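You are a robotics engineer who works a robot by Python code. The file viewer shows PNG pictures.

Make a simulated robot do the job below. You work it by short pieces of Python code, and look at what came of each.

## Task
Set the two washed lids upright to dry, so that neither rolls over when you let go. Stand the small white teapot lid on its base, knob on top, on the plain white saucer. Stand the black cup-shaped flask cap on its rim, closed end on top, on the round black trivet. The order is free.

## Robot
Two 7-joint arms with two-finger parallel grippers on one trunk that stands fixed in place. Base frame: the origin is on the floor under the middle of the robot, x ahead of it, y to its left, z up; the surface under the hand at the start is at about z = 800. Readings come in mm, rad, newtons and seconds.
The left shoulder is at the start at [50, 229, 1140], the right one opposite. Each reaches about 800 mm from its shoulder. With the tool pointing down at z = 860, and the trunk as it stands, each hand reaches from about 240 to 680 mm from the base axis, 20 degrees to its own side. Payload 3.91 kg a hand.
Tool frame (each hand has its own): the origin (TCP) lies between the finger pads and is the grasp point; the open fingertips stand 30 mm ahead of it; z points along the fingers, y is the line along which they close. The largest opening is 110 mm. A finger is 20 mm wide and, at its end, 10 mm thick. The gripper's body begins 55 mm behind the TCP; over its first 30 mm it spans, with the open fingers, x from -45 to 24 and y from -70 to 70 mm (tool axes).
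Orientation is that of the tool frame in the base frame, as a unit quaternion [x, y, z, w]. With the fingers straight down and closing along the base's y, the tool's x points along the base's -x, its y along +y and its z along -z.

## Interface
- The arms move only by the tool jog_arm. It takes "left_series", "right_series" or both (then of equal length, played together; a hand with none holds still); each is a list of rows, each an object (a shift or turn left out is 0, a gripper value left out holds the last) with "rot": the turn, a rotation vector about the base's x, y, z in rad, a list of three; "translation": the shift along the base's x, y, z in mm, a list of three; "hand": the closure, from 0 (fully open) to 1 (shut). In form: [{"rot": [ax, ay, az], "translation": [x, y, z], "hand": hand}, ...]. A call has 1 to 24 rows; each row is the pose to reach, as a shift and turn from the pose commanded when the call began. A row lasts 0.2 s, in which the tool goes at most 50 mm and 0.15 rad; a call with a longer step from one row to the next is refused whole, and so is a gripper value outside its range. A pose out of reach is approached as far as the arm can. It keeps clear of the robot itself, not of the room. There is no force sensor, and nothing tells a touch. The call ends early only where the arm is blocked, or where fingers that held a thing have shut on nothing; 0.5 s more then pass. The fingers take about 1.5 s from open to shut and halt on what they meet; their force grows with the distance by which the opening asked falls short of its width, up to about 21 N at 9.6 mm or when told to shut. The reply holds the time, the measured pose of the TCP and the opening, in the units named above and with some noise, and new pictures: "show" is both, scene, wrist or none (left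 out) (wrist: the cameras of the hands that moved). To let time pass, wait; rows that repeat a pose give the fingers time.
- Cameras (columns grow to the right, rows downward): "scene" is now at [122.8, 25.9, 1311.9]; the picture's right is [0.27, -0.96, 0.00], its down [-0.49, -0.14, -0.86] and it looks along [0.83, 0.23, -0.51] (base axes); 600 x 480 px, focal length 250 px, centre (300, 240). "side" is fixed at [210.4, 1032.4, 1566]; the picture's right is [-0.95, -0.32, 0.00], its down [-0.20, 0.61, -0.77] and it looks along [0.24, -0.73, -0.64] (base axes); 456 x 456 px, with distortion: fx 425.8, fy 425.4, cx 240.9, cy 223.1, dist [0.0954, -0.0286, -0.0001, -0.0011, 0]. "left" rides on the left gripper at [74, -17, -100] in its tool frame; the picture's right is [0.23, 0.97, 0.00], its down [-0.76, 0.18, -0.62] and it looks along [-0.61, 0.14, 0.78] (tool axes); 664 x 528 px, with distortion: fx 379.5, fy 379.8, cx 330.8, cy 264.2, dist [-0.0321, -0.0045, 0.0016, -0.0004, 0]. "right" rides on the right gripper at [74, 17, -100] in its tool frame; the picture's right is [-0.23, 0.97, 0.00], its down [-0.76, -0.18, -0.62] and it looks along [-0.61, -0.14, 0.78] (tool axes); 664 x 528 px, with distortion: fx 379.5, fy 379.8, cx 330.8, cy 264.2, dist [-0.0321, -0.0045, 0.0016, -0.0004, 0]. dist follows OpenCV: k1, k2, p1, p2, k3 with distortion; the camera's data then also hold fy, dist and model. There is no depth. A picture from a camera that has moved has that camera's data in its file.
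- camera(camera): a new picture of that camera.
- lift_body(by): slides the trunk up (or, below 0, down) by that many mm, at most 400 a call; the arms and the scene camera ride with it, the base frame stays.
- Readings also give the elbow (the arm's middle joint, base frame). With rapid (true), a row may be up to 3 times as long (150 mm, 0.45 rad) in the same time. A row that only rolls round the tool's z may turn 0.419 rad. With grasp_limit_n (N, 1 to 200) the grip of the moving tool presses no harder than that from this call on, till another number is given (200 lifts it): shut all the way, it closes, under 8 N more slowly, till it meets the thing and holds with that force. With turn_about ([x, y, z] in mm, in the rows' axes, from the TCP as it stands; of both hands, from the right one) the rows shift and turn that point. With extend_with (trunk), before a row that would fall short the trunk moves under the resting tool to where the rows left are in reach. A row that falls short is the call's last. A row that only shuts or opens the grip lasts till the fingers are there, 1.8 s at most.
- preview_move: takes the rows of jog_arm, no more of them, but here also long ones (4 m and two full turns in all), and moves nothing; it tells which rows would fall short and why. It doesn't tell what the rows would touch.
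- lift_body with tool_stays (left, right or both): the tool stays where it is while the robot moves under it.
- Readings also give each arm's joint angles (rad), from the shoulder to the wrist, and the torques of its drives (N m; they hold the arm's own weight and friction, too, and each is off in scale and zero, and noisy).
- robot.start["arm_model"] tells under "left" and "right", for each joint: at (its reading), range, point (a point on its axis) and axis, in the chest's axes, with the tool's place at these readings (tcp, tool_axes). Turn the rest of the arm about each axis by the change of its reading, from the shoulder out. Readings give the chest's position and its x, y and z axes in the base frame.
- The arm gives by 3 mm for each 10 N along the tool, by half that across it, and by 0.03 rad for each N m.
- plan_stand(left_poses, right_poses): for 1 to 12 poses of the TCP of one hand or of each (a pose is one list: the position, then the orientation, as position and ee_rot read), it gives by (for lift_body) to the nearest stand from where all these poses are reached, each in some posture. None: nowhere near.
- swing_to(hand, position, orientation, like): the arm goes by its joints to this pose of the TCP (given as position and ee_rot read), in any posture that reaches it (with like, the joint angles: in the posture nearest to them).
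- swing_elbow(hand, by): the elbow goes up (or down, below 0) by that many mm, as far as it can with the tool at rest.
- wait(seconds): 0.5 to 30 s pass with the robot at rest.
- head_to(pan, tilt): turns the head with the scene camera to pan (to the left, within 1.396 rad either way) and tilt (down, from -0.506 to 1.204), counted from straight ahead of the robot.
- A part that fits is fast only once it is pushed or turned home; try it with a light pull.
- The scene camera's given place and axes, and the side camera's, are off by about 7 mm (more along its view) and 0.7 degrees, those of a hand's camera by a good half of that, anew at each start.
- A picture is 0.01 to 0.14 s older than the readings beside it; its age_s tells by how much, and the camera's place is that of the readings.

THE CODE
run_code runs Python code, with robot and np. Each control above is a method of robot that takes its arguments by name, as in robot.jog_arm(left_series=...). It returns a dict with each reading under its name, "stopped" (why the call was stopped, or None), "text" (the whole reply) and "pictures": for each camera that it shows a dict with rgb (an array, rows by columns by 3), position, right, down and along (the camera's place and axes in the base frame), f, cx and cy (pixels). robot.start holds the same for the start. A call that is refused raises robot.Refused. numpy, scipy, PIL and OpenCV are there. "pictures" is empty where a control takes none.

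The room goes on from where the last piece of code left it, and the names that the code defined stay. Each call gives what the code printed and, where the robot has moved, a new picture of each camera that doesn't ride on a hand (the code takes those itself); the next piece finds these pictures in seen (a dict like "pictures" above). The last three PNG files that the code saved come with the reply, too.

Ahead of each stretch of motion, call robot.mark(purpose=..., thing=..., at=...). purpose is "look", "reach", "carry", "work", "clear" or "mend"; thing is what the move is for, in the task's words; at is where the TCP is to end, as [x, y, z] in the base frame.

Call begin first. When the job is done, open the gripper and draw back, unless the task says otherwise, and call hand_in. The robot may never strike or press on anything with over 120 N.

Request:
begin()

```text
The code runs in /workdir/runs/start0.
t: 0.0
left_position: [445.3, 317.6, 1185.8]
left_ee_rot: [0.0, 1.0, 0.0, 0.001]
left_gripper_width: 109.8
left_joint angles: [-0.469, 2.377, 0.696, 1.529, 2.269, -1.644, 0.45]
left_joint torques: [8.97, 6.11, 5.38, -2.49, 0.02, 0.16, 0.03]
left_elbow: [167.5, 433.4, 1338.3]
right_position: [514.5, -97.3, 1157.7]
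right_ee_rot: [0.001, 1.0, 0.0, 0.0]
right_gripper_width: 109.9
right_joint angles: [1.876, 0.33, -1.368, 1.211, -1.393, 1.948, -2.197]
right_joint torques: [14.35, -0.2, 6.18, -0.49, 0.06, -0.06, -0.01]
right_elbow: [338.1, -311.6, 1234.3]
trunk travel left (down, up): [-360.0, 143.0]
chest position: [-0.4, 1.0, 1139.0]
chest axes: [[1.0, 0.0, 0.0], [0.0, 1.0, 0.0], [0.0, 0.0, 1.0]]
head pan, tilt: [0.271, 0.539]
at 0 s; pictures: scene, side
```

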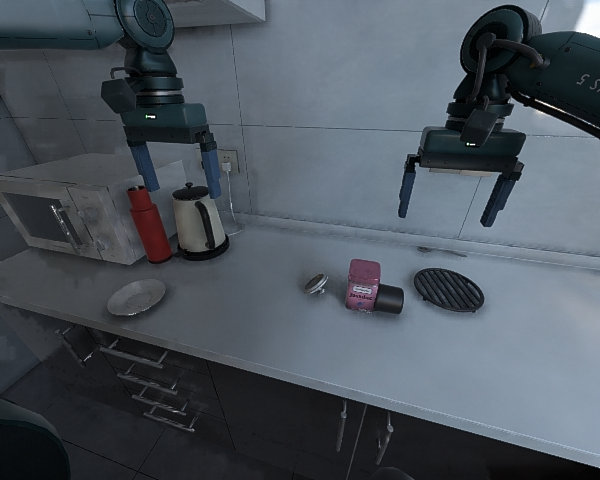

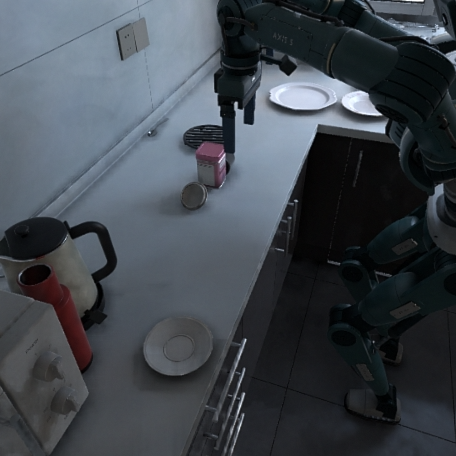

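```python
from PIL import Image
import cv2, json
print(robot.start.keys())
print(robot.start['text'])
P = robot.start['pictures']
for k,v in P.items():
    print(k, {a:(b if a!='rgb' else b.shape) for a,b in v.items()})
def save(p,name,box=None,s=4,gamma=1.0):
    im=p['rgb'] if isinstance(p,dict) else p
    im=(255*(im/255.)**gamma).astype(np.uint8)
    im=Image.fromarray(im)
    if box: im=im.crop(box)
    im=im.resize((int(im.width*s),int(im.height*s)),Image.BICUBIC)
    im.save(name)
save(P['scene'],'a.png',(280,230,500,340),5,0.7)
L=robot.camera(camera='left'); R=robot.camera(camera='right')
print(L['text']); print(R['text'])
L0=L['pictures']['left']; R0=R['pictures']['right']
save(L0,'b.png',None,1.5,0.8); save(R0,'c.png',None,1.5,0.8)
print(robot.start['arm_model'])
```

```text
dict_keys(['stopped', 'text', 't', 'left_position', 'left_ee_rot', 'left_gripper_width', 'left_joint angles', 'left_joint torques', 'left_elbow', 'right_position', 'right_ee_rot', 'right_gripper_width', 'right_joint angles', 'right_joint torques', 'right_elbow', 'trunk travel left (down, up)', 'chest position', 'chest axes', 'head pan, tilt', 'pictures', 'arm_model'])
t: 0.0
left_position: [445.3, 317.6, 1185.8]
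left_ee_rot: [0.0, 1.0, 0.0, 0.001]
left_gripper_width: 109.8
left_joint angles: [-0.469, 2.377, 0.696, 1.529, 2.269, -1.644, 0.45]
left_joint torques: [8.97, 6.11, 5.38, -2.49, 0.02, 0.16, 0.03]
left_elbow: [167.5, 433.4, 1338.3]
right_position: [514.5, -97.3, 1157.7]
right_ee_rot: [0.001, 1.0, 0.0, 0.0]
right_gripper_width: 109.9
right_joint angles: [1.876, 0.33, -1.368, 1.211, -1.393, 1.948, -2.197]
right_joint torques: [14.35, -0.2, 6.18, -0.49, 0.06, -0.06, -0.01]
right_elbow: [338.1, -311.6, 1234.3]
trunk travel left (down, up): [-360.0, 143.0]
chest position: [-0.4, 1.0, 1139.0]
chest axes: [[1.0, 0.0, 0.0], [0.0, 1.0, 0.0], [0.0, 0.0, 1.0]]
head pan, tilt: [0.271, 0.539]
scene {'position': array([ 122.8,   25.9, 1311.9]), 'right': array([ 0.267 , -0.9637,  0.    ]), 'down': array([-0.4948, -0.1371, -0.8581]), 'along': array([ 0.827 ,  0.2291, -0.5135]), 'f': 250.4, 'cx': 300.0, 'cy': 240.0, 'age_s': 0.044, 'rgb': (480, 600, 3)}
right {'position': array([ 440.1,  -80.3, 1256.7]), 'right': array([ 2.277e-01,  9.737e-01, -4.000e-04]), 'down': array([ 0.7605, -0.1776,  0.6246]), 'along': array([ 0.6081, -0.1425, -0.781 ]), 'f': 379.5, 'cx': 330.8, 'cy': 264.2, 'fy': 379.8, 'dist': array([-0.0321, -0.0045,  0.0016, -0.0004,  0.    ]), 'model': 'radial', 'age_s': 0.047, 'rgb': (528, 664, 3)}
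left {'position': array([ 371.4,  300.9, 1286.7]), 'right': array([-2.258e-01,  9.742e-01, -5.000e-04]), 'down': array([0.7622, 0.177 , 0.6226]), 'along': array([ 0.6067,  0.1402, -0.7825]), 'f': 379.5, 'cx': 330.8, 'cy': 264.2, 'fy': 379.8, 'dist': array([-0.0321, -0.0045,  0.0016, -0.0004,  0.    ]), 'model': 'radial', 'age_s': 0.043, 'rgb': (528, 664, 3)}
side {'position': array([ 210.4, 1032.4, 1566. ]), 'right': array([-0.9489, -0.3157,  0.    ]), 'down': array([-0.2016,  0.6058, -0.7696]), 'along': array([ 0.243 , -0.7303, -0.6385]), 'f': 425.8, 'cx': 240.9, 'cy': 223.1, 'fy': 425.4, 'dist': array([ 0.0954, -0.0286, -0.0001, -0.0011,  0.    ]), 'model': 'radial', 'age_s': 0.105, 'rgb': (456, 456, 3)}
taken
taken
{'left': {'at': [-0.4688, 2.37784, 0.69586, 1.52926, 2.26928, -1.64445, 0.44995], 'range': [[-1.15192, 2.96706], [-0.40143, 2.56563], [-2.56563, 2.56563], [0.03491, 2.51327], [-2.86234, 2.86234], [-2.00713, 2.00713], [-3.00197, 3.00197]], 'point': [[50.0, 164.6, 0.0], [50.0, 229.0, 0.0], [80.3, 293.3, 59.9], [168.8, 434.2, 200.7], [260.8, 406.7, 220.8], [444.0, 318.2, 236.2], [444.1, 318.2, 181.2]], 'axis': [[0.0, -1.0, 0.0], [0.8921, 0.0, -0.4518], [-0.3263, -0.6917, -0.6443], [0.332, 0.5543, -0.7632], [-0.8978, 0.4338, -0.0755], [-0.435, -0.9004, -0.0007], [-0.0019, 0.0002, 1.0]], 'slides': [False, False, False, False, False, False, False], 'tcp': [444.4, 318.2, 46.2], 'tool_axes': [[-1.0, 0.0001, -0.0019], [0.0001, 1.0, -0.0002], [0.0019, -0.0002, -1.0]]}, 'right': {'at': [1.87571, 0.33022, -1.36886, 1.21073, -1.39242, 1.94796, -2.19737], 'range': [[-1.15192, 2.96706], [-0.40143, 2.56563], [-2.56563, 2.56563], [0.03491, 2.51327], [-2.86234, 2.86234], [-2.00713, 2.00713], [-3.00197, 3.00197]], 'point': [[50.0, -164.6, 0.0], [50.0, -229.0, 0.0], [133.9, -259.1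, 26.4], [334.6, -311.0, 93.8], [402.1, -251.3, 132.4], [513.3, -97.6, 207.6], [513.3, -97.6, 152.6]], 'axis': [[0.0, -1.0, 0.0], [0.3002, 0.0, -0.9539], [0.9024, -0.3242, 0.284], [-0.3561, -0.1897, 0.915], [0.5451, 0.7531, 0.3683], [-0.8101, 0.5863, 0.0001], [-0.0001, 0.0, -1.0]], 'slides': [False, False, False, False, False, False, False], 'tcp': [513.3, -97.6, 17.6], 'tool_axes': [[-1.0, 0.0, 0.0001], [0.0, 1.0, 0.0], [-0.0001, 0.0, -1.0]]}}
at 0 s; pictures: a.png, b.png, c.png
```

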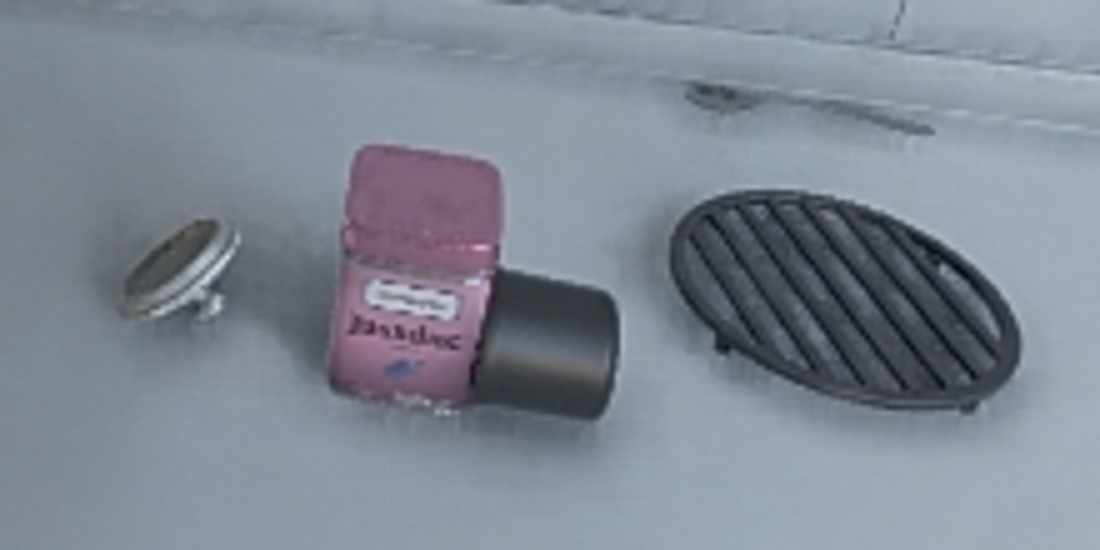

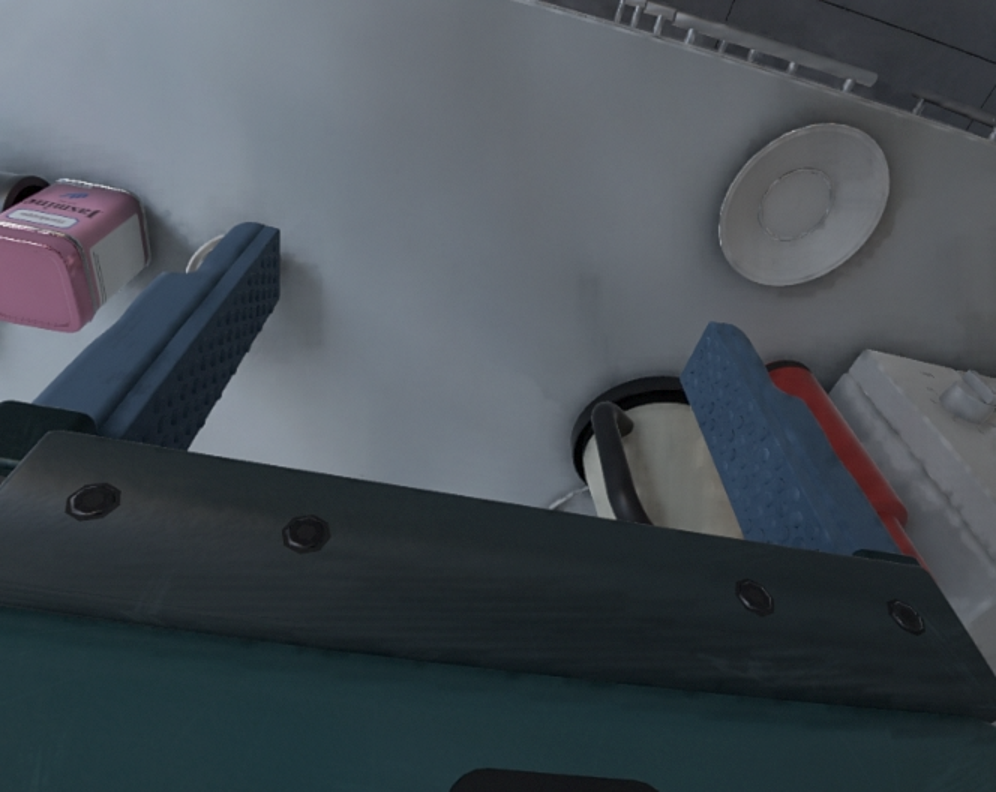

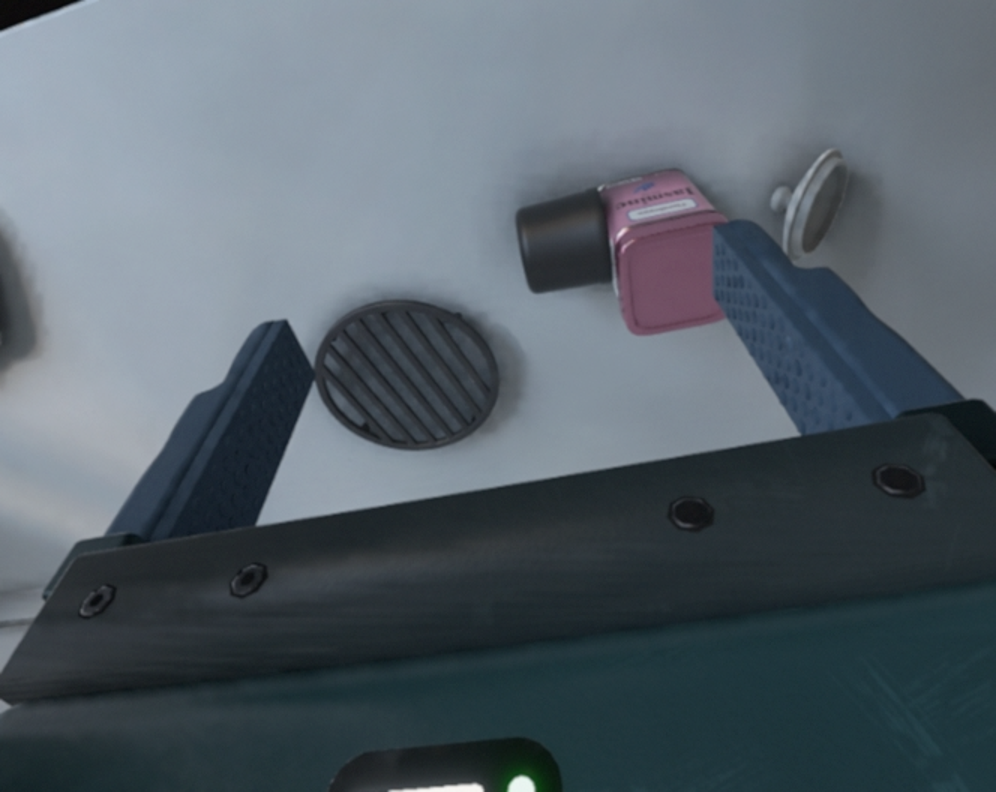

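```python
from scipy.spatial.transform import Rotation as Rot
from scipy.optimize import least_squares
np.set_printoptions(precision=3,suppress=True)
def Kd(p):
    K=np.array([[p['f'],0,p['cx']],[0,p.get('fy',p['f']),p['cy']],[0,0,1.]])
    d=np.array(p.get('dist',np.zeros(5)),float)
    return K,d
def Rc(p): return np.array([p['right'],p['down'],p['along']],float)
def ray(p,uv):
    K,d=Kd(p)
    n=cv2.undistortPoints(np.array(uv,float).reshape(-1,1,2),K,d).reshape(-1,2)
    v=np.c_[n,np.ones(len(n))]@Rc(p)
    v/=np.linalg.norm(v,axis=1,keepdims=True)
    return v if np.ndim(uv)>1 else v[0]
def onz(p,uv,z):
    v=ray(p,uv); o=np.array(p['position'])
    t=(z-o[2])/v[...,2]
    return o+v*t[...,None] if np.ndim(uv)>1 else o+v*t
def proj(p,X):
    K,d=Kd(p); X=np.array(X,float)
    c=(X.reshape(-1,3)-p['position'])@Rc(p).T
    uv,_=cv2.projectPoints(c,np.zeros(3),np.zeros(3),K,d)
    uv=uv.reshape(-1,2)
    return uv if X.ndim>1 else uv[0]
def tri(obs):
    A=np.zeros((3,3));b=np.zeros(3)
    for p,uv in obs:
        v=ray(p,uv);M=np.eye(3)-np.outer(v,v);A+=M;b+=M@p['position']
    X=np.linalg.solve(A,b)
    return X,[np.round(proj(p,X)-uv,1) for p,uv in obs]
def avg(cam,n=6):
    ps=[robot.camera(camera=cam)['pictures'][cam] for i in range(n)]
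    q=dict(ps[-1]); q['rgb']=np.mean([p['rgb'].astype(float) for p in ps],0)
    for k in ['position','right','down','along']: q[k]=np.mean([p[k] for p in ps],0)
    return q
from PIL import ImageDraw
def crop(p,box,s=6,gamma=0.7,pts=None,grid=10,lines=None):
    im=np.clip(255*(p['rgb']/255.)**gamma,0,255).astype(np.uint8)
    im=Image.fromarray(im).crop(box); im=im.resize((int(im.width*s),int(im.height*s)),Image.BICUBIC)
    d=ImageDraw.Draw(im)
    if grid:
        for u in range((box[0]//grid+1)*grid,box[2],grid):
            x=(u-box[0]+.5)*s; d.line([(x,0),(x,6)],fill='yellow'); d.text((x-8,7),str(u),fill='yellow')
        for v in range((box[1]//grid+1)*grid,box[3],grid):
            y=(v-box[1]+.5)*s; d.line([(0,y),(6,y)],fill='yellow'); d.text((8,y-5),str(v),fill='yellow')
    if pts is not None:
        for u,v in pts:
            x=(u-box[0]+.5)*s;y=(v-box[1]+.5)*s; d.ellipse([x-1,y-1,x+1,y+1],fill='red')
    if lines is not None:
        for ln,c in lines:
            d.line([((u-box[0]+.5)*s,(v-box[1]+.5)*s) for u,v in ln],fill=c,width=1)
    return im
def hcat(ims,name):
    W=sum(i.width for i in ims);H=max(i.height for i in ims)
    o=Image.new('RGB',(W,H));x=0
    for i in ims:o.paste(i,(x,0));x+=i.width
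    o.save(name)
S0=avg('scene');D0=avg('side');L0=avg('left');R0=avg('right')
hcat([crop(S0,(295,262,340,307),12),crop(D0,(172,173,217,218),12),crop(R0,(495,90,585,180),6)],'a.png')
hcat([crop(R0,(330,100,500,235),6),crop(D0,(180,115,250,200),8)],'b.png')
hcat([crop(L0,(0,100,170,235),5),crop(S0,(340,250,415,325),9)],'c.png')
```

```text
at 0 s; pictures: a.png, b.png, c.png
```

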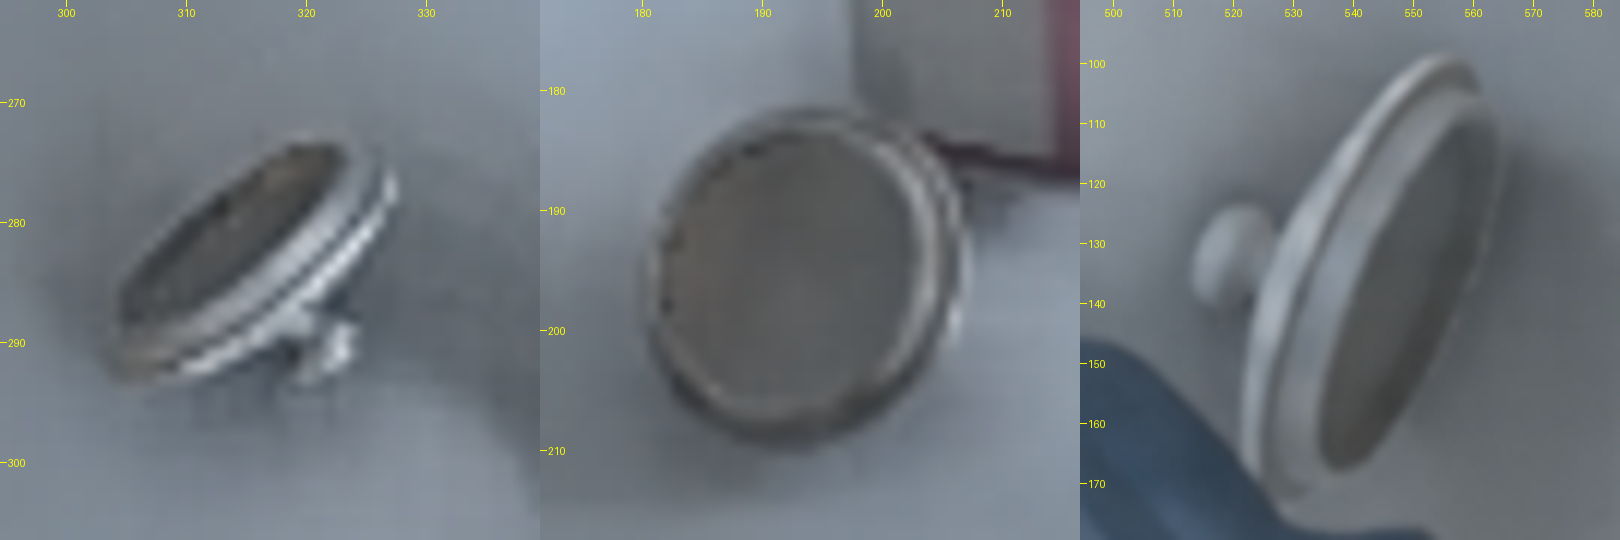

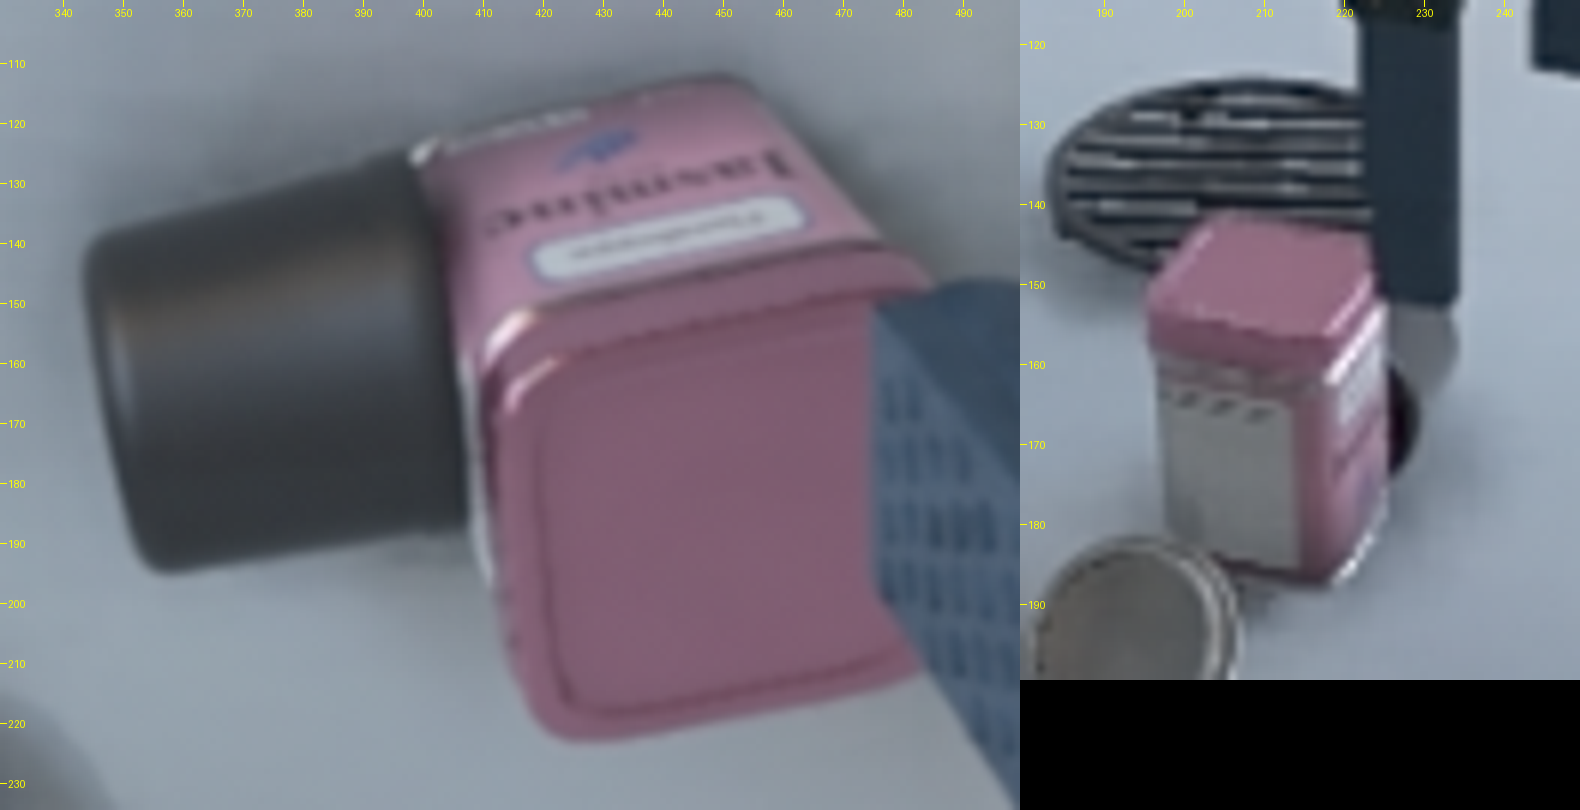

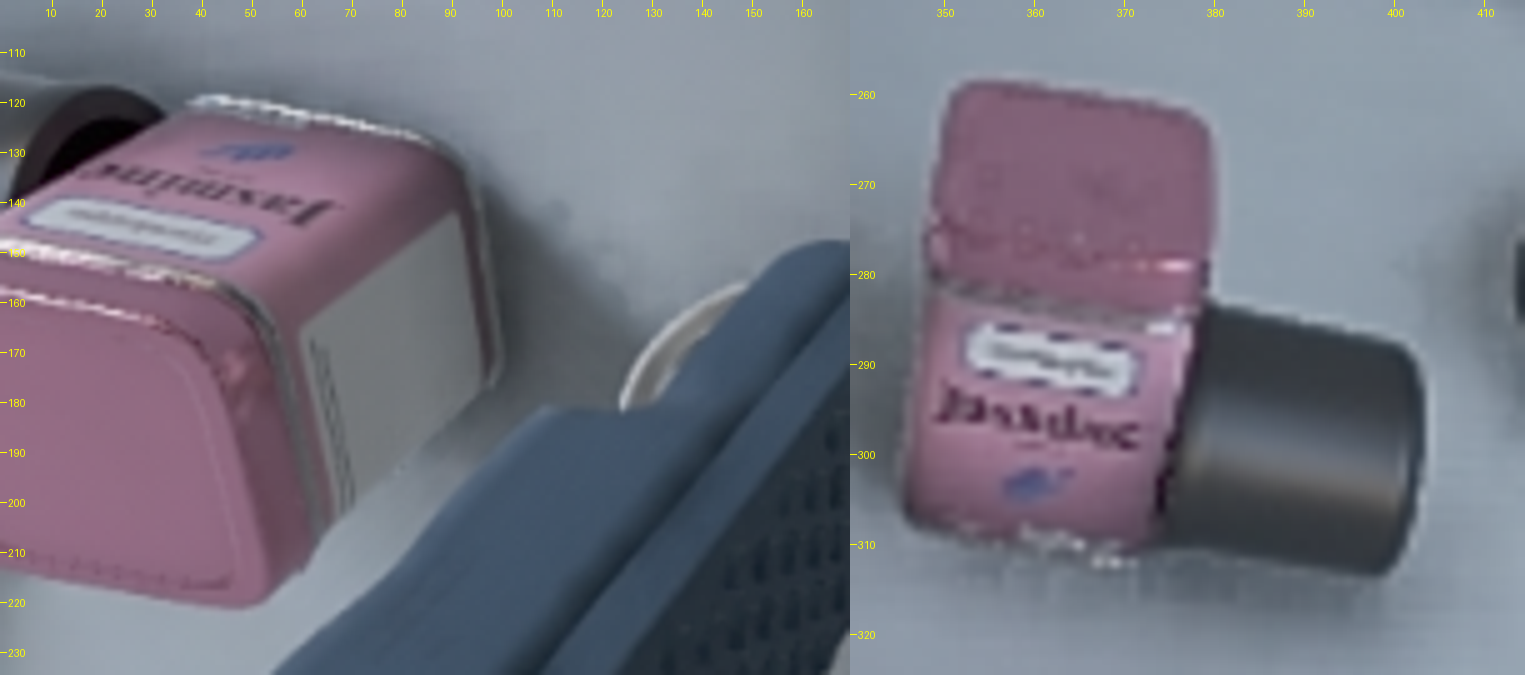

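```python
print('label',tri([(R0,(441,139.3)),(L0,(28,145.3)),(S0,(362,289.5))]))
print('leaf',tri([(R0,(429.5,124.3)),(L0,(50,130)),(S0,(360,303.2))]))
print('knob',tri([(R0,(520,132)),(S0,(321,290.7))]))
print('lid inner centre',tri([(R0,(548.5,138.5)),(S0,(313.6,281)),(D0,(192,194.8))]))
print('cap closed end',tri([(R0,(347,168)),(S0,(400,301))]))
hcat([crop(L0,(465,70,605,200),6),crop(D0,(135,305,225,385),8)],'a.png')
hcat([crop(R0,(200,190,345,310),6),crop(S0,(405,260,495,320),8)],'b.png')
hcat([crop(S0,(95,268,175,325),10)],'c.png')
```

```text
label (array([600.894,   1.598, 887.441]), [array([6.9, 1.4]), array([-6.1,  5.4]), array([0.2, 4.5])])
leaf (array([600.333,   0.274, 842.194]), [array([7. , 0.9]), array([-5.6,  5.3]), array([0.5, 4.5])])
knob (array([635.485, 101.905, 835.277]), [array([7.5, 2.1]), array([2.2, 2.2])])
lid inner centre (array([653.686, 130.486, 844.987]), [array([7.1, 8.9]), array([1. , 3.1]), array([1.6, 0.2])])
cap closed end (array([616.872, -96.361, 870.498]), [array([6.6, 0.6]), array([3. , 1.3])])
at 0 s; pictures: a.png, b.png, c.png
```

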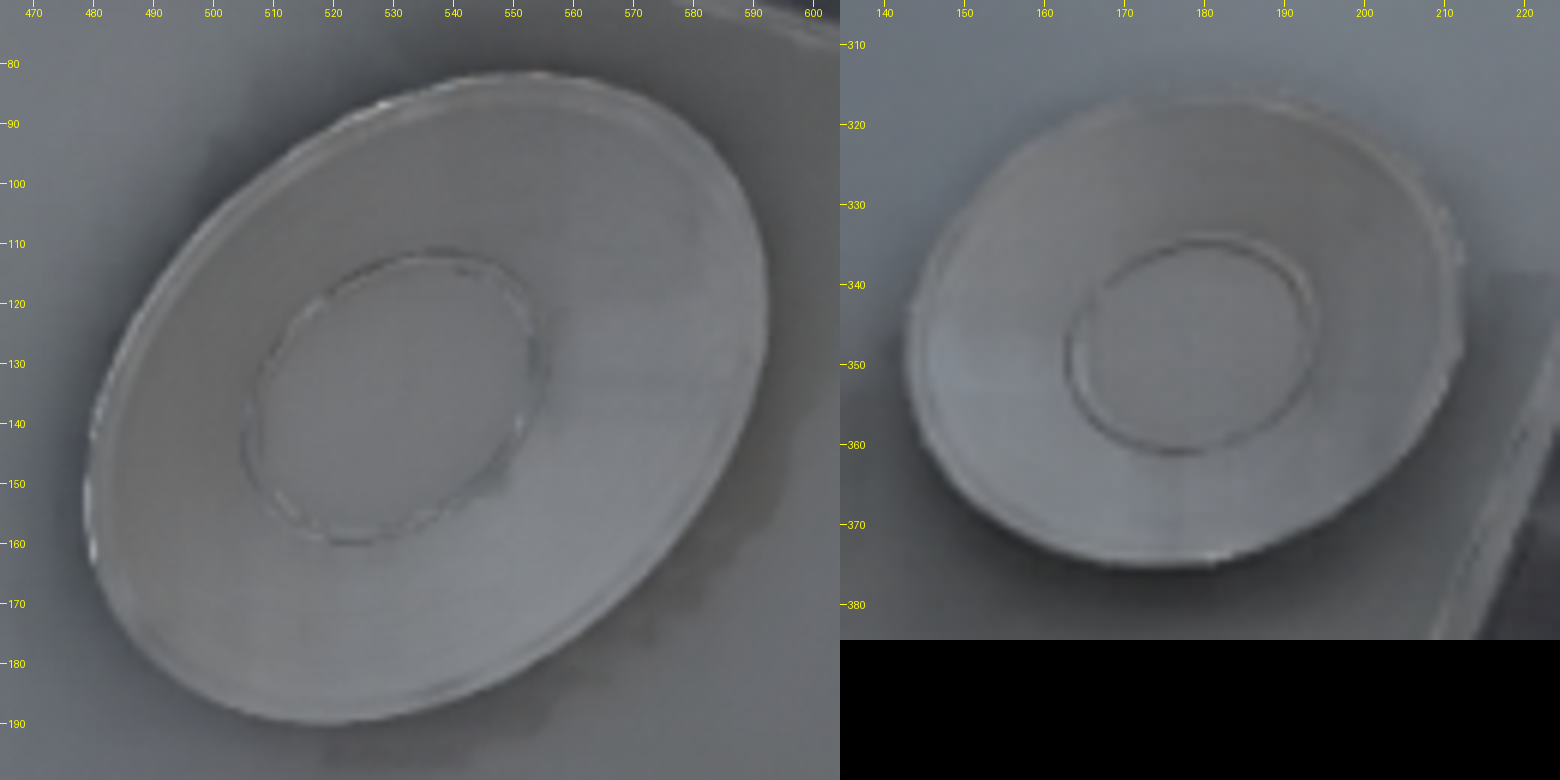

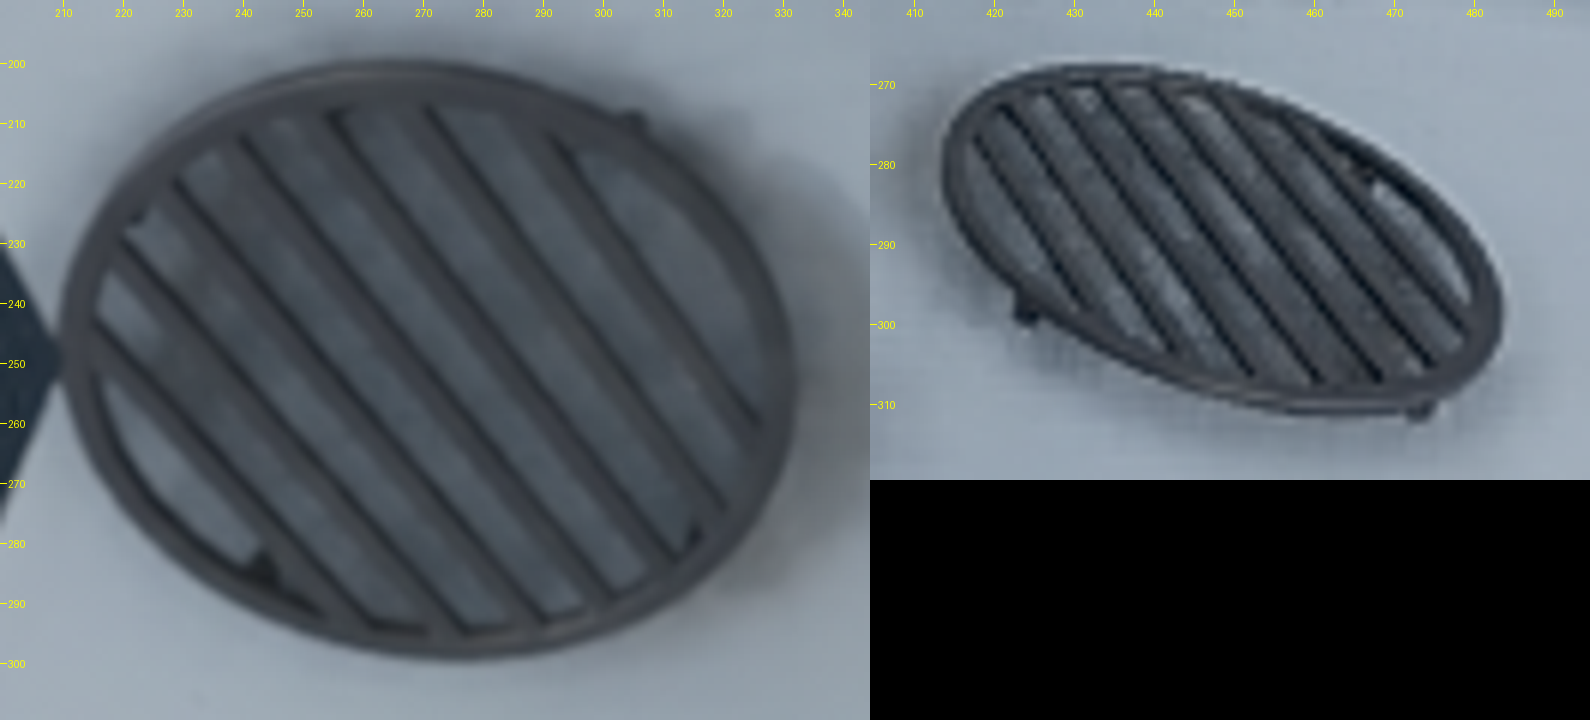

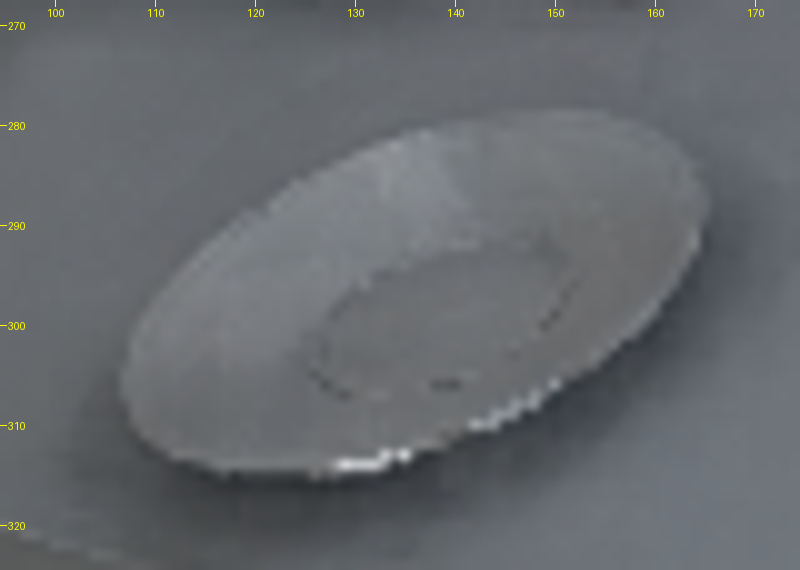

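```python
st=robot.start
def pose(r,h): return np.array(r[h+'_position'],float), Rot.from_quat(r[h+'_ee_rot']).as_matrix()
def fing_lines(p,pos,R,w):
    out=[]
    for s in (-1,1):
        c=np.array([[-10,s*w/2,30],[10,s*w/2,30],[10,s*(w/2+10),30],[-10,s*(w/2+10),30],[-10,s*w/2,30]])
        out.append((proj(p,c@R.T+pos),'red'))
        c=np.array([[-10,s*w/2,-30],[-10,s*w/2,30],[10,s*w/2,30],[10,s*w/2,-30]])
        out.append((proj(p,c@R.T+pos),'lime'))
    return out
pl,Rl=pose(st,'left');pr,Rr=pose(st,'right')
hcat([crop(S0,(110,100,240,210),6,0.6,lines=fing_lines(S0,pl,Rl,110)),crop(S0,(390,120,530,240),6,0.6,lines=fing_lines(S0,pr,Rr,110))],'a.png')
hcat([crop(R0,(60,190,230,370),4,0.6,lines=fing_lines(R0,pr,Rr,110),grid=20),crop(R0,(460,130,650,300),4,0.6,lines=fing_lines(R0,pr,Rr,110),grid=20)],'b.png')
hcat([crop(L0,(20,130,200,310),3.5,0.6,lines=fing_lines(L0,pl,Rl,110),grid=20),crop(L0,(440,200,620,380),3.5,0.6,lines=fing_lines(L0,pl,Rl,110),grid=20),crop(D0,(200,60,280,170),5,0.6,lines=fing_lines(D0,pl,Rl,110))],'c.png')
```

```text
at 0 s; pictures: a.png, b.png, c.png
```

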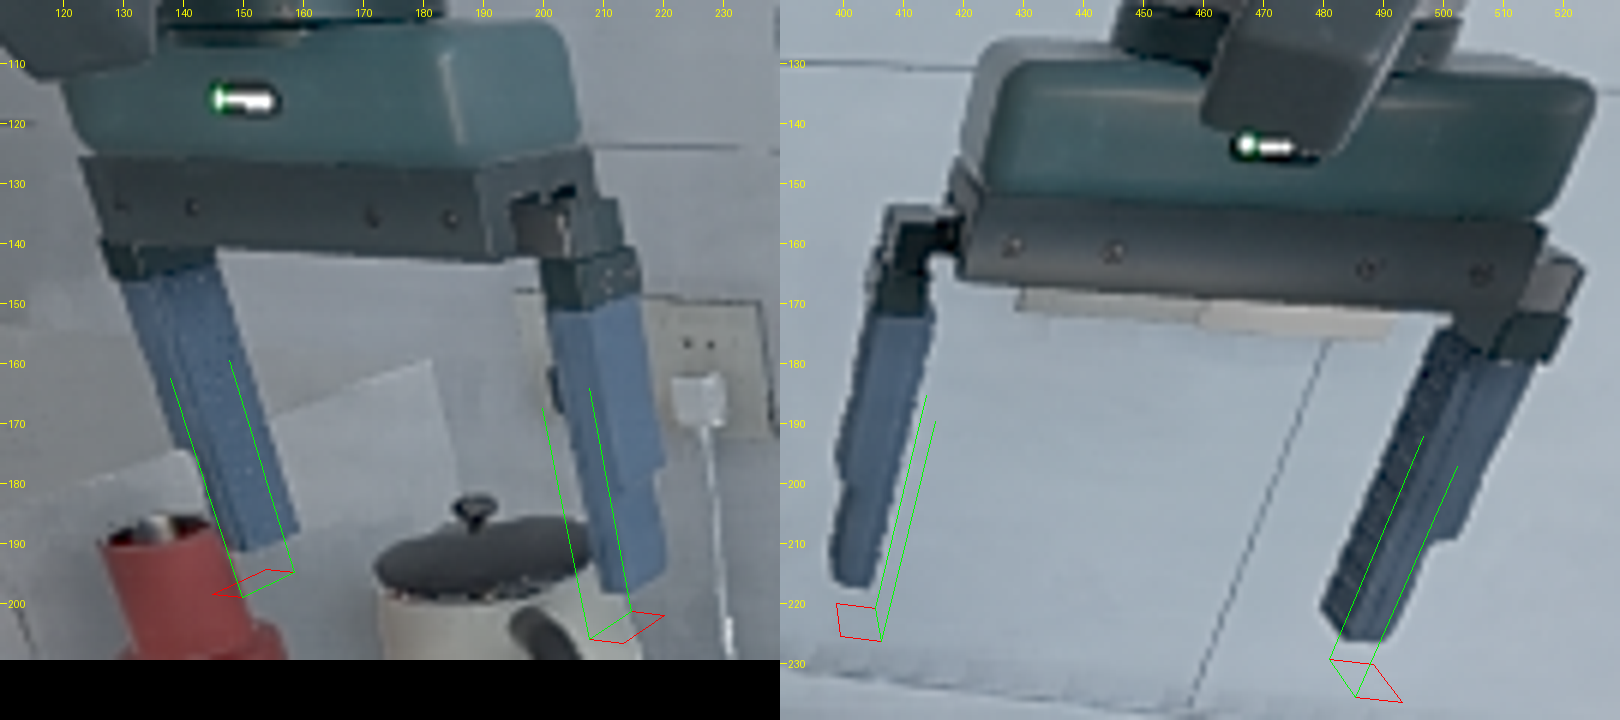

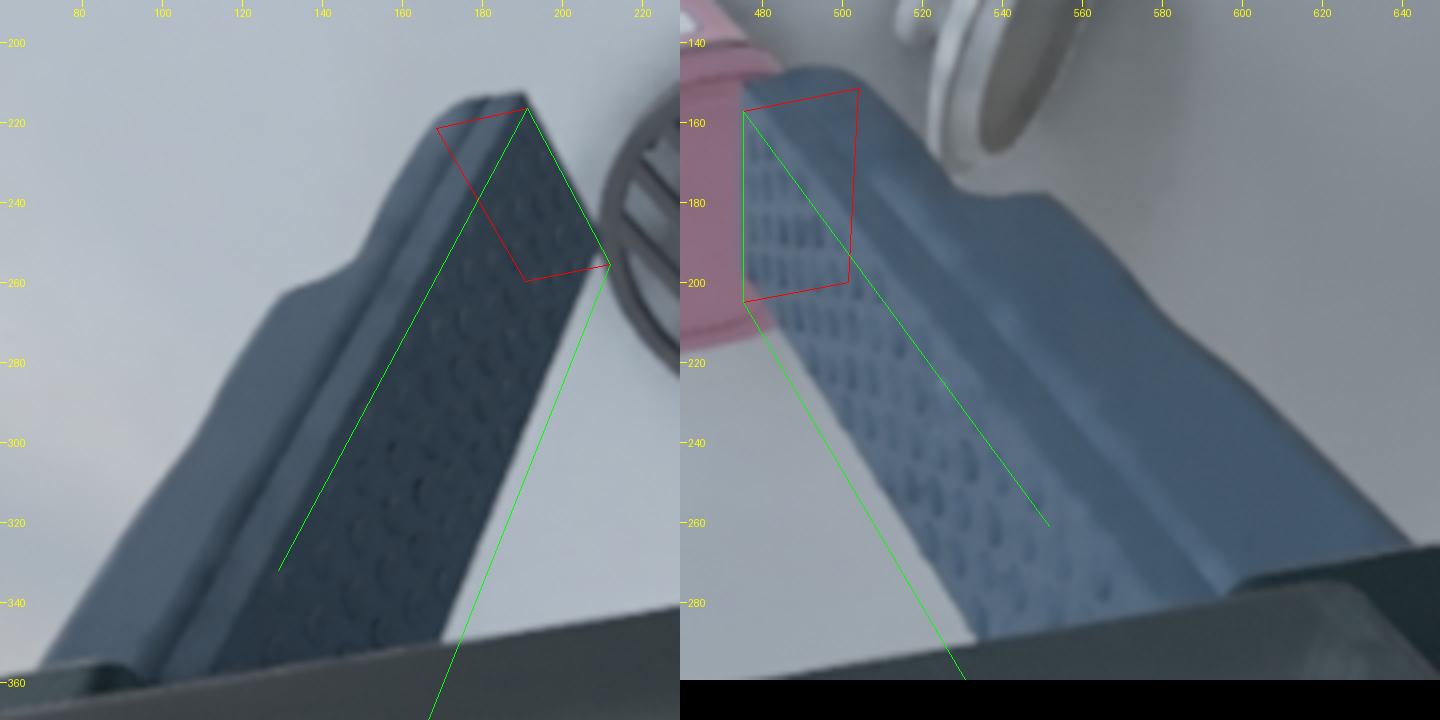

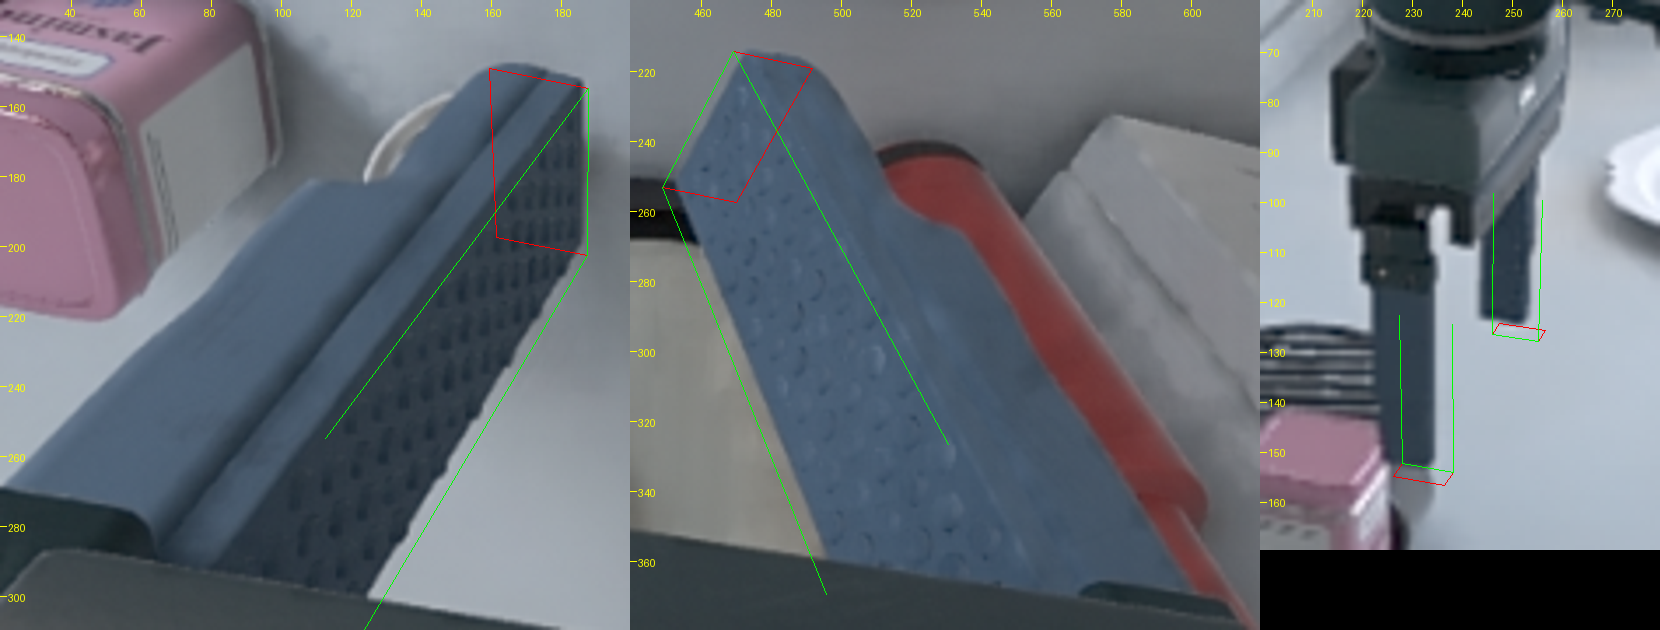

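```python
def corr(p,c):
    q=dict(p); R=Rc(p); U,_,Vt=np.linalg.svd(R); R=U@Vt
    q['position']=np.array(p['position'])+np.array(c[:3])@R
    R2=Rot.from_rotvec(c[3:6]).as_matrix().T@R
    q['right'],q['down'],q['along']=R2
    return q
def cp(box,s,pts,x0=0): # crop px -> image px
    pts=np.array(pts,float); return np.c_[(pts[:,0]-x0)/s-.5+box[0],pts[:,1]/s-.5+box[1]]
# circle edge points
sauc_out={'L':cp((465,70),6,[(84,500),(100,385),(160,270),(260,172),(380,102),(530,71),(660,105),(740,185),(768,300),(745,440),(660,580),(520,680),(330,724),(190,692),(110,615)]),
 'D':cp((135,305),8,[(905,360),(925,270),(1010,160),(1110,108),(1230,90),(1350,125),(1440,205),(1466,310),(1440,410),(1350,510),(1160,568),(1030,540),(935,460)],840),
 'S':cp((95,268),10,[(120,390),(150,310),(270,205),(420,133),(570,108),(670,135),(710,205),(660,310),(550,390),(400,458),(280,477),(170,457)])}
sauc_in={'L':cp((465,70),6,[(243,445),(270,355),(330,290),(440,250),(510,280),(536,355),(500,470),(430,525),(350,543),(275,512)]),
 'D':cp((135,305),8,[(1067,360),(1110,283),(1200,243),(1280,268),(1313,335),(1270,415),(1180,453),(1100,425)],840),
 'S':cp((95,268),10,[(306,360),(340,297),(420,257),(510,240),(555,243),(575,280),(545,325),(445,385),(345,397)])}
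triv={'R':cp((200,190),6,[(58,340),(90,230),(210,108),(385,58),(540,88),(700,180),(780,290),(796,390),(750,530),(620,630),(460,661),(290,625),(140,520),(75,420)]),
 'S':cp((405,260),8,[(941,180),(975,105),(1100,62),(1250,92),(1400,170),(1480,245),(1503,320),(1465,385),(1340,414),(1200,392),(1080,342),(975,260)],870)}
cams0={'R':R0,'L':L0,'S':S0,'D':D0}
known=[('R','r',(10,-55,30),(190.5,212)),('R','r',(-10,-55,30),(209.5,250.5)),('R','r',(10,55,30),(474.7,150)),('R','r',(-10,55,30),(475,198)),
('L','l',(10,-55,30),(186.3,153)),('L','l',(-10,-55,30),(186,200)),('L','l',(10,55,30),(472.5,214)),('L','l',(-10,55,30),(452.5,251.5)),
('S','l',(10,55,30),(149.8,191.5)),('S','l',(-10,55,30),(159.3,188)),('S','l',(10,-55,30),(209.3,198)),('S','r',(10,55,30),(405,217.3)),('S','r',(10,-55,30),(483,226)),('S','r',(-10,-55,30),(479.3,220.5)),
('D','l',(10,63,30),(233.5,152.9)),('D','l',(10,-55,30),(252.7,124)),('D','l',(-10,-55,30),(243.3,123))]
screws=[('R','r',cp((0,0),1.5,[(97,600),(248,579),(691,513),(898,480)])),('L','l',cp((0,0),1.5,[(93,500),(305,533),(755,596),(906,616)])),
('S','l',np.array([(184.5,136),(171.5,135.5),(141.3,134),(129.7,133.5)])),('S','r',np.array([(506,165.3),(487.3,164.3),(445,161.5),(428,160.3)]))]
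free=[{'R':(441,139.3),'L':(28,145.3),'S':(362,289.5)},{'R':(429.5,124.3),'L':(50,130),'S':(360,303.2),'D':(222.5,177.5)}]
# tool poses consistent with hand cameras
print(R0['position'],L0['position'], Rr.T@(P['right']['position']-pr), Rl.T@(P['left']['position']-pl))
print(Rc(P['right'])@Rr, Rc(P['left'])@Rl)
camT={'right':(Rr.T@(P['right']['position']-pr),Rc(P['right'])@Rr),'left':(Rl.T@(P['left']['position']-pl),Rc(P['left'])@Rl)}
def tool_of(p,h):
    t,C=camT[h]; R=Rc(p).T@C; U,_,Vt=np.linalg.svd(R);R=U@Vt
    return np.array(p['position'])-R@t,R
TP={'r':tool_of(R0,'right'),'l':tool_of(L0,'left')}
print(TP)
def circ_res(p,uv,c,r):
    X=onz(p,uv,c[2]); d=X[:,:2]-c[:2]; n=np.linalg.norm(d,axis=1)
    Y=np.c_[c[:2]+d/n[:,None]*r,np.full(len(n),c[2])]
    return np.sign(n-r)*np.linalg.norm(proj(p,Y)-uv,axis=1)
def res0(x):
    C={k:corr(cams0[k],x[6*i:6*i+6]) for i,k in enumerate('RLSD')}
    r=[]
    for i,k in enumerate('RLSD'):
        s=(3,0.006) if k in 'RL' else (6,0.011)
        r+=list(x[6*i:6*i+3]/s[0])+list(x[6*i+3:6*i+6]/s[1])
    for k,h,t,uv in known:
        r+=list((proj(C[k],TP[h][0]+TP[h][1]@t)-uv)/(1.5 if k in 'RL' else 0.8))
    xs,y1,y2,zs=x[24:28]
    for k,h,uv in screws:
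        T=np.array([[xs,-y2,zs],[xs,-y1,zs],[xs,y1,zs],[xs,y2,zs]])
        r+=list(((proj(C[k],TP[h][0]+T@TP[h][1].T)-uv)/(1.5 if k in 'RL' else 0.6)).ravel())
    for j,f in enumerate(free):
        for k,uv in f.items(): r+=list((proj(C[k],x[28+3*j:31+3*j])-uv)/0.6)
    for k,uv in sauc_out.items(): r+=list(circ_res(C[k],uv,x[34:37],x[37])/0.6)
    for k,uv in sauc_in.items(): r+=list(circ_res(C[k],uv,np.r_[x[34:36],x[38]],x[39])/0.8)
    for k,uv in triv.items(): r+=list(circ_res(C[k],uv,x[40:43],x[43])/0.8)
    return np.array(r)
x0=np.r_[np.zeros(24),24,25,45,-62,610,0,865,610,0,825,470,560,815,70,805,30,730,-220,815,80]
sol=least_squares(res0,x0,x_scale=np.r_[np.tile([1,1,1,.002,.002,.002],4),np.ones(20)])
x=sol.x; print(sol.cost,len(sol.fun)); sd=np.sqrt(np.diag(np.linalg.inv(sol.jac.T@sol.jac)))
print(x[:24].reshape(4,6)); print(x[24:]); print(sd[24:]); print(np.round(sol.fun,1))
XB=x.copy()
```

```text
[ 440.1  -80.3 1256.7] [ 371.4  300.9 1286.7] [ 74.434  16.851 -99.   ] [  73.698  -16.7   -101.048]
[[-0.226  0.974  0.   ]
 [-0.761 -0.176 -0.625]
 [-0.608 -0.141  0.781]] [[ 0.226  0.974  0.   ]
 [-0.763  0.177 -0.621]
 [-0.605  0.14   0.784]]
{'r': (array([ 514.5,  -97.3, 1157.7]), array([[-1.   ,  0.002, -0.   ],
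       [ 0.002,  1.   , -0.   ],
       [ 0.   , -0.   , -1.   ]])), 'l': (array([ 445.3,  317.6, 1185.8]), array([[-1.   , -0.   ,  0.002],
       [ 0.   ,  1.   , -0.   ],
       [-0.002,  0.   , -1.   ]]))}
35.687792415187715 197
[[-0.492  3.626  0.401  0.008  0.005  0.003]
 [-0.3   -0.369  2.774 -0.004 -0.002 -0.005]
 [-1.59   9.144 -4.682 -0.013  0.003  0.004]
 [ 0.395  7.096 -1.34   0.001  0.008 -0.005]]
[  22.451   25.127   45.711  -62.379  604.476   -0.456  873.824  603.974
   -2.2    826.675  482.989  587.799  819.165   70.05   805.204   31.232
  749.313 -240.149  810.295   90.186]
[0.489 0.196 0.305 0.422 1.304 0.756 1.571 1.414 0.823 1.776 1.485 1.702
 1.89  0.362 2.005 0.303 3.661 2.056 3.902 0.906]
[-0.2  1.2  0.1  1.3  0.8  0.4 -0.1 -0.1  0.9 -0.6 -0.3 -0.8 -0.3  1.5
 -0.8 -1.2  0.3  0.3  0.1  1.2 -0.2  0.1  0.7 -0.5 -0.1 -0.8  1.1  0.
 -0.1 -0.  -0.2  0.3  0.2 -1.   0.3  0.1  0.6 -0.4 -0.2  1.   1.4 -0.3
  0.3 -0.9 -0.8 -0.4  0.3 -0.2  0.2 -0.3 -0.6 -0.8  0.2 -0.1 -0.5  1.2
 -0.3  0.6 -0.  -0.1 -0.1 -0.  -0.1  0.1  0.   0.3 -0.2 -0.1  0.1 -0.3
 -0.2  0.3 -0.1  0.3 -0.4  0.7 -0.2  0.5 -0.   0.4 -0.3  0.2 -0.1 -0.1
  0.5 -0.3 -0.2  0.1  0.4  0.4 -0.2 -0.2 -0.1  0.3 -0.3  0.  -0.  -0.1
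  0.3  0.2  0.3  0.3  0.3 -0.8 -0.7  0.4  0.9  0.   0.2  0.5  0.1 -0.2
 -0.9  0.9  2.7  1.2 -0.9 -0.4  0.3 -0.2 -0.4  0.1 -0.3 -0.4 -1.4 -0.6
 -0.3  0.4  0.5 -0.5 -1.  -0.5  0.2 -0.7 -1.2 -0.3  0.4  0.2  0.2  0.4
 -0.7 -0.  -0.   0.   0.3  0.1  0.4  1.2 -0.  -1.8  0.5  0.7  0.5 -0.2
  0.3 -0.6 -0.2 -0.5 -0.6 -1.1 -0.5 -0.5  0.9  0.9 -0.4 -0.7  0.6  0.6
 -0.5 -0.5  0.3  0.4 -1.1 -0.2  1.3 -0.3 -0.2  0.1 -0.8 -0.4  0.2  0.6
  0.  -0.6  0.1  0.1 -0.8  1.2  0.5  0.2  0.7 -0.  -0.3 -0.3  0.2  0.7
  1.3]
at 0 s; pictures: none, as the robot has not moved
```

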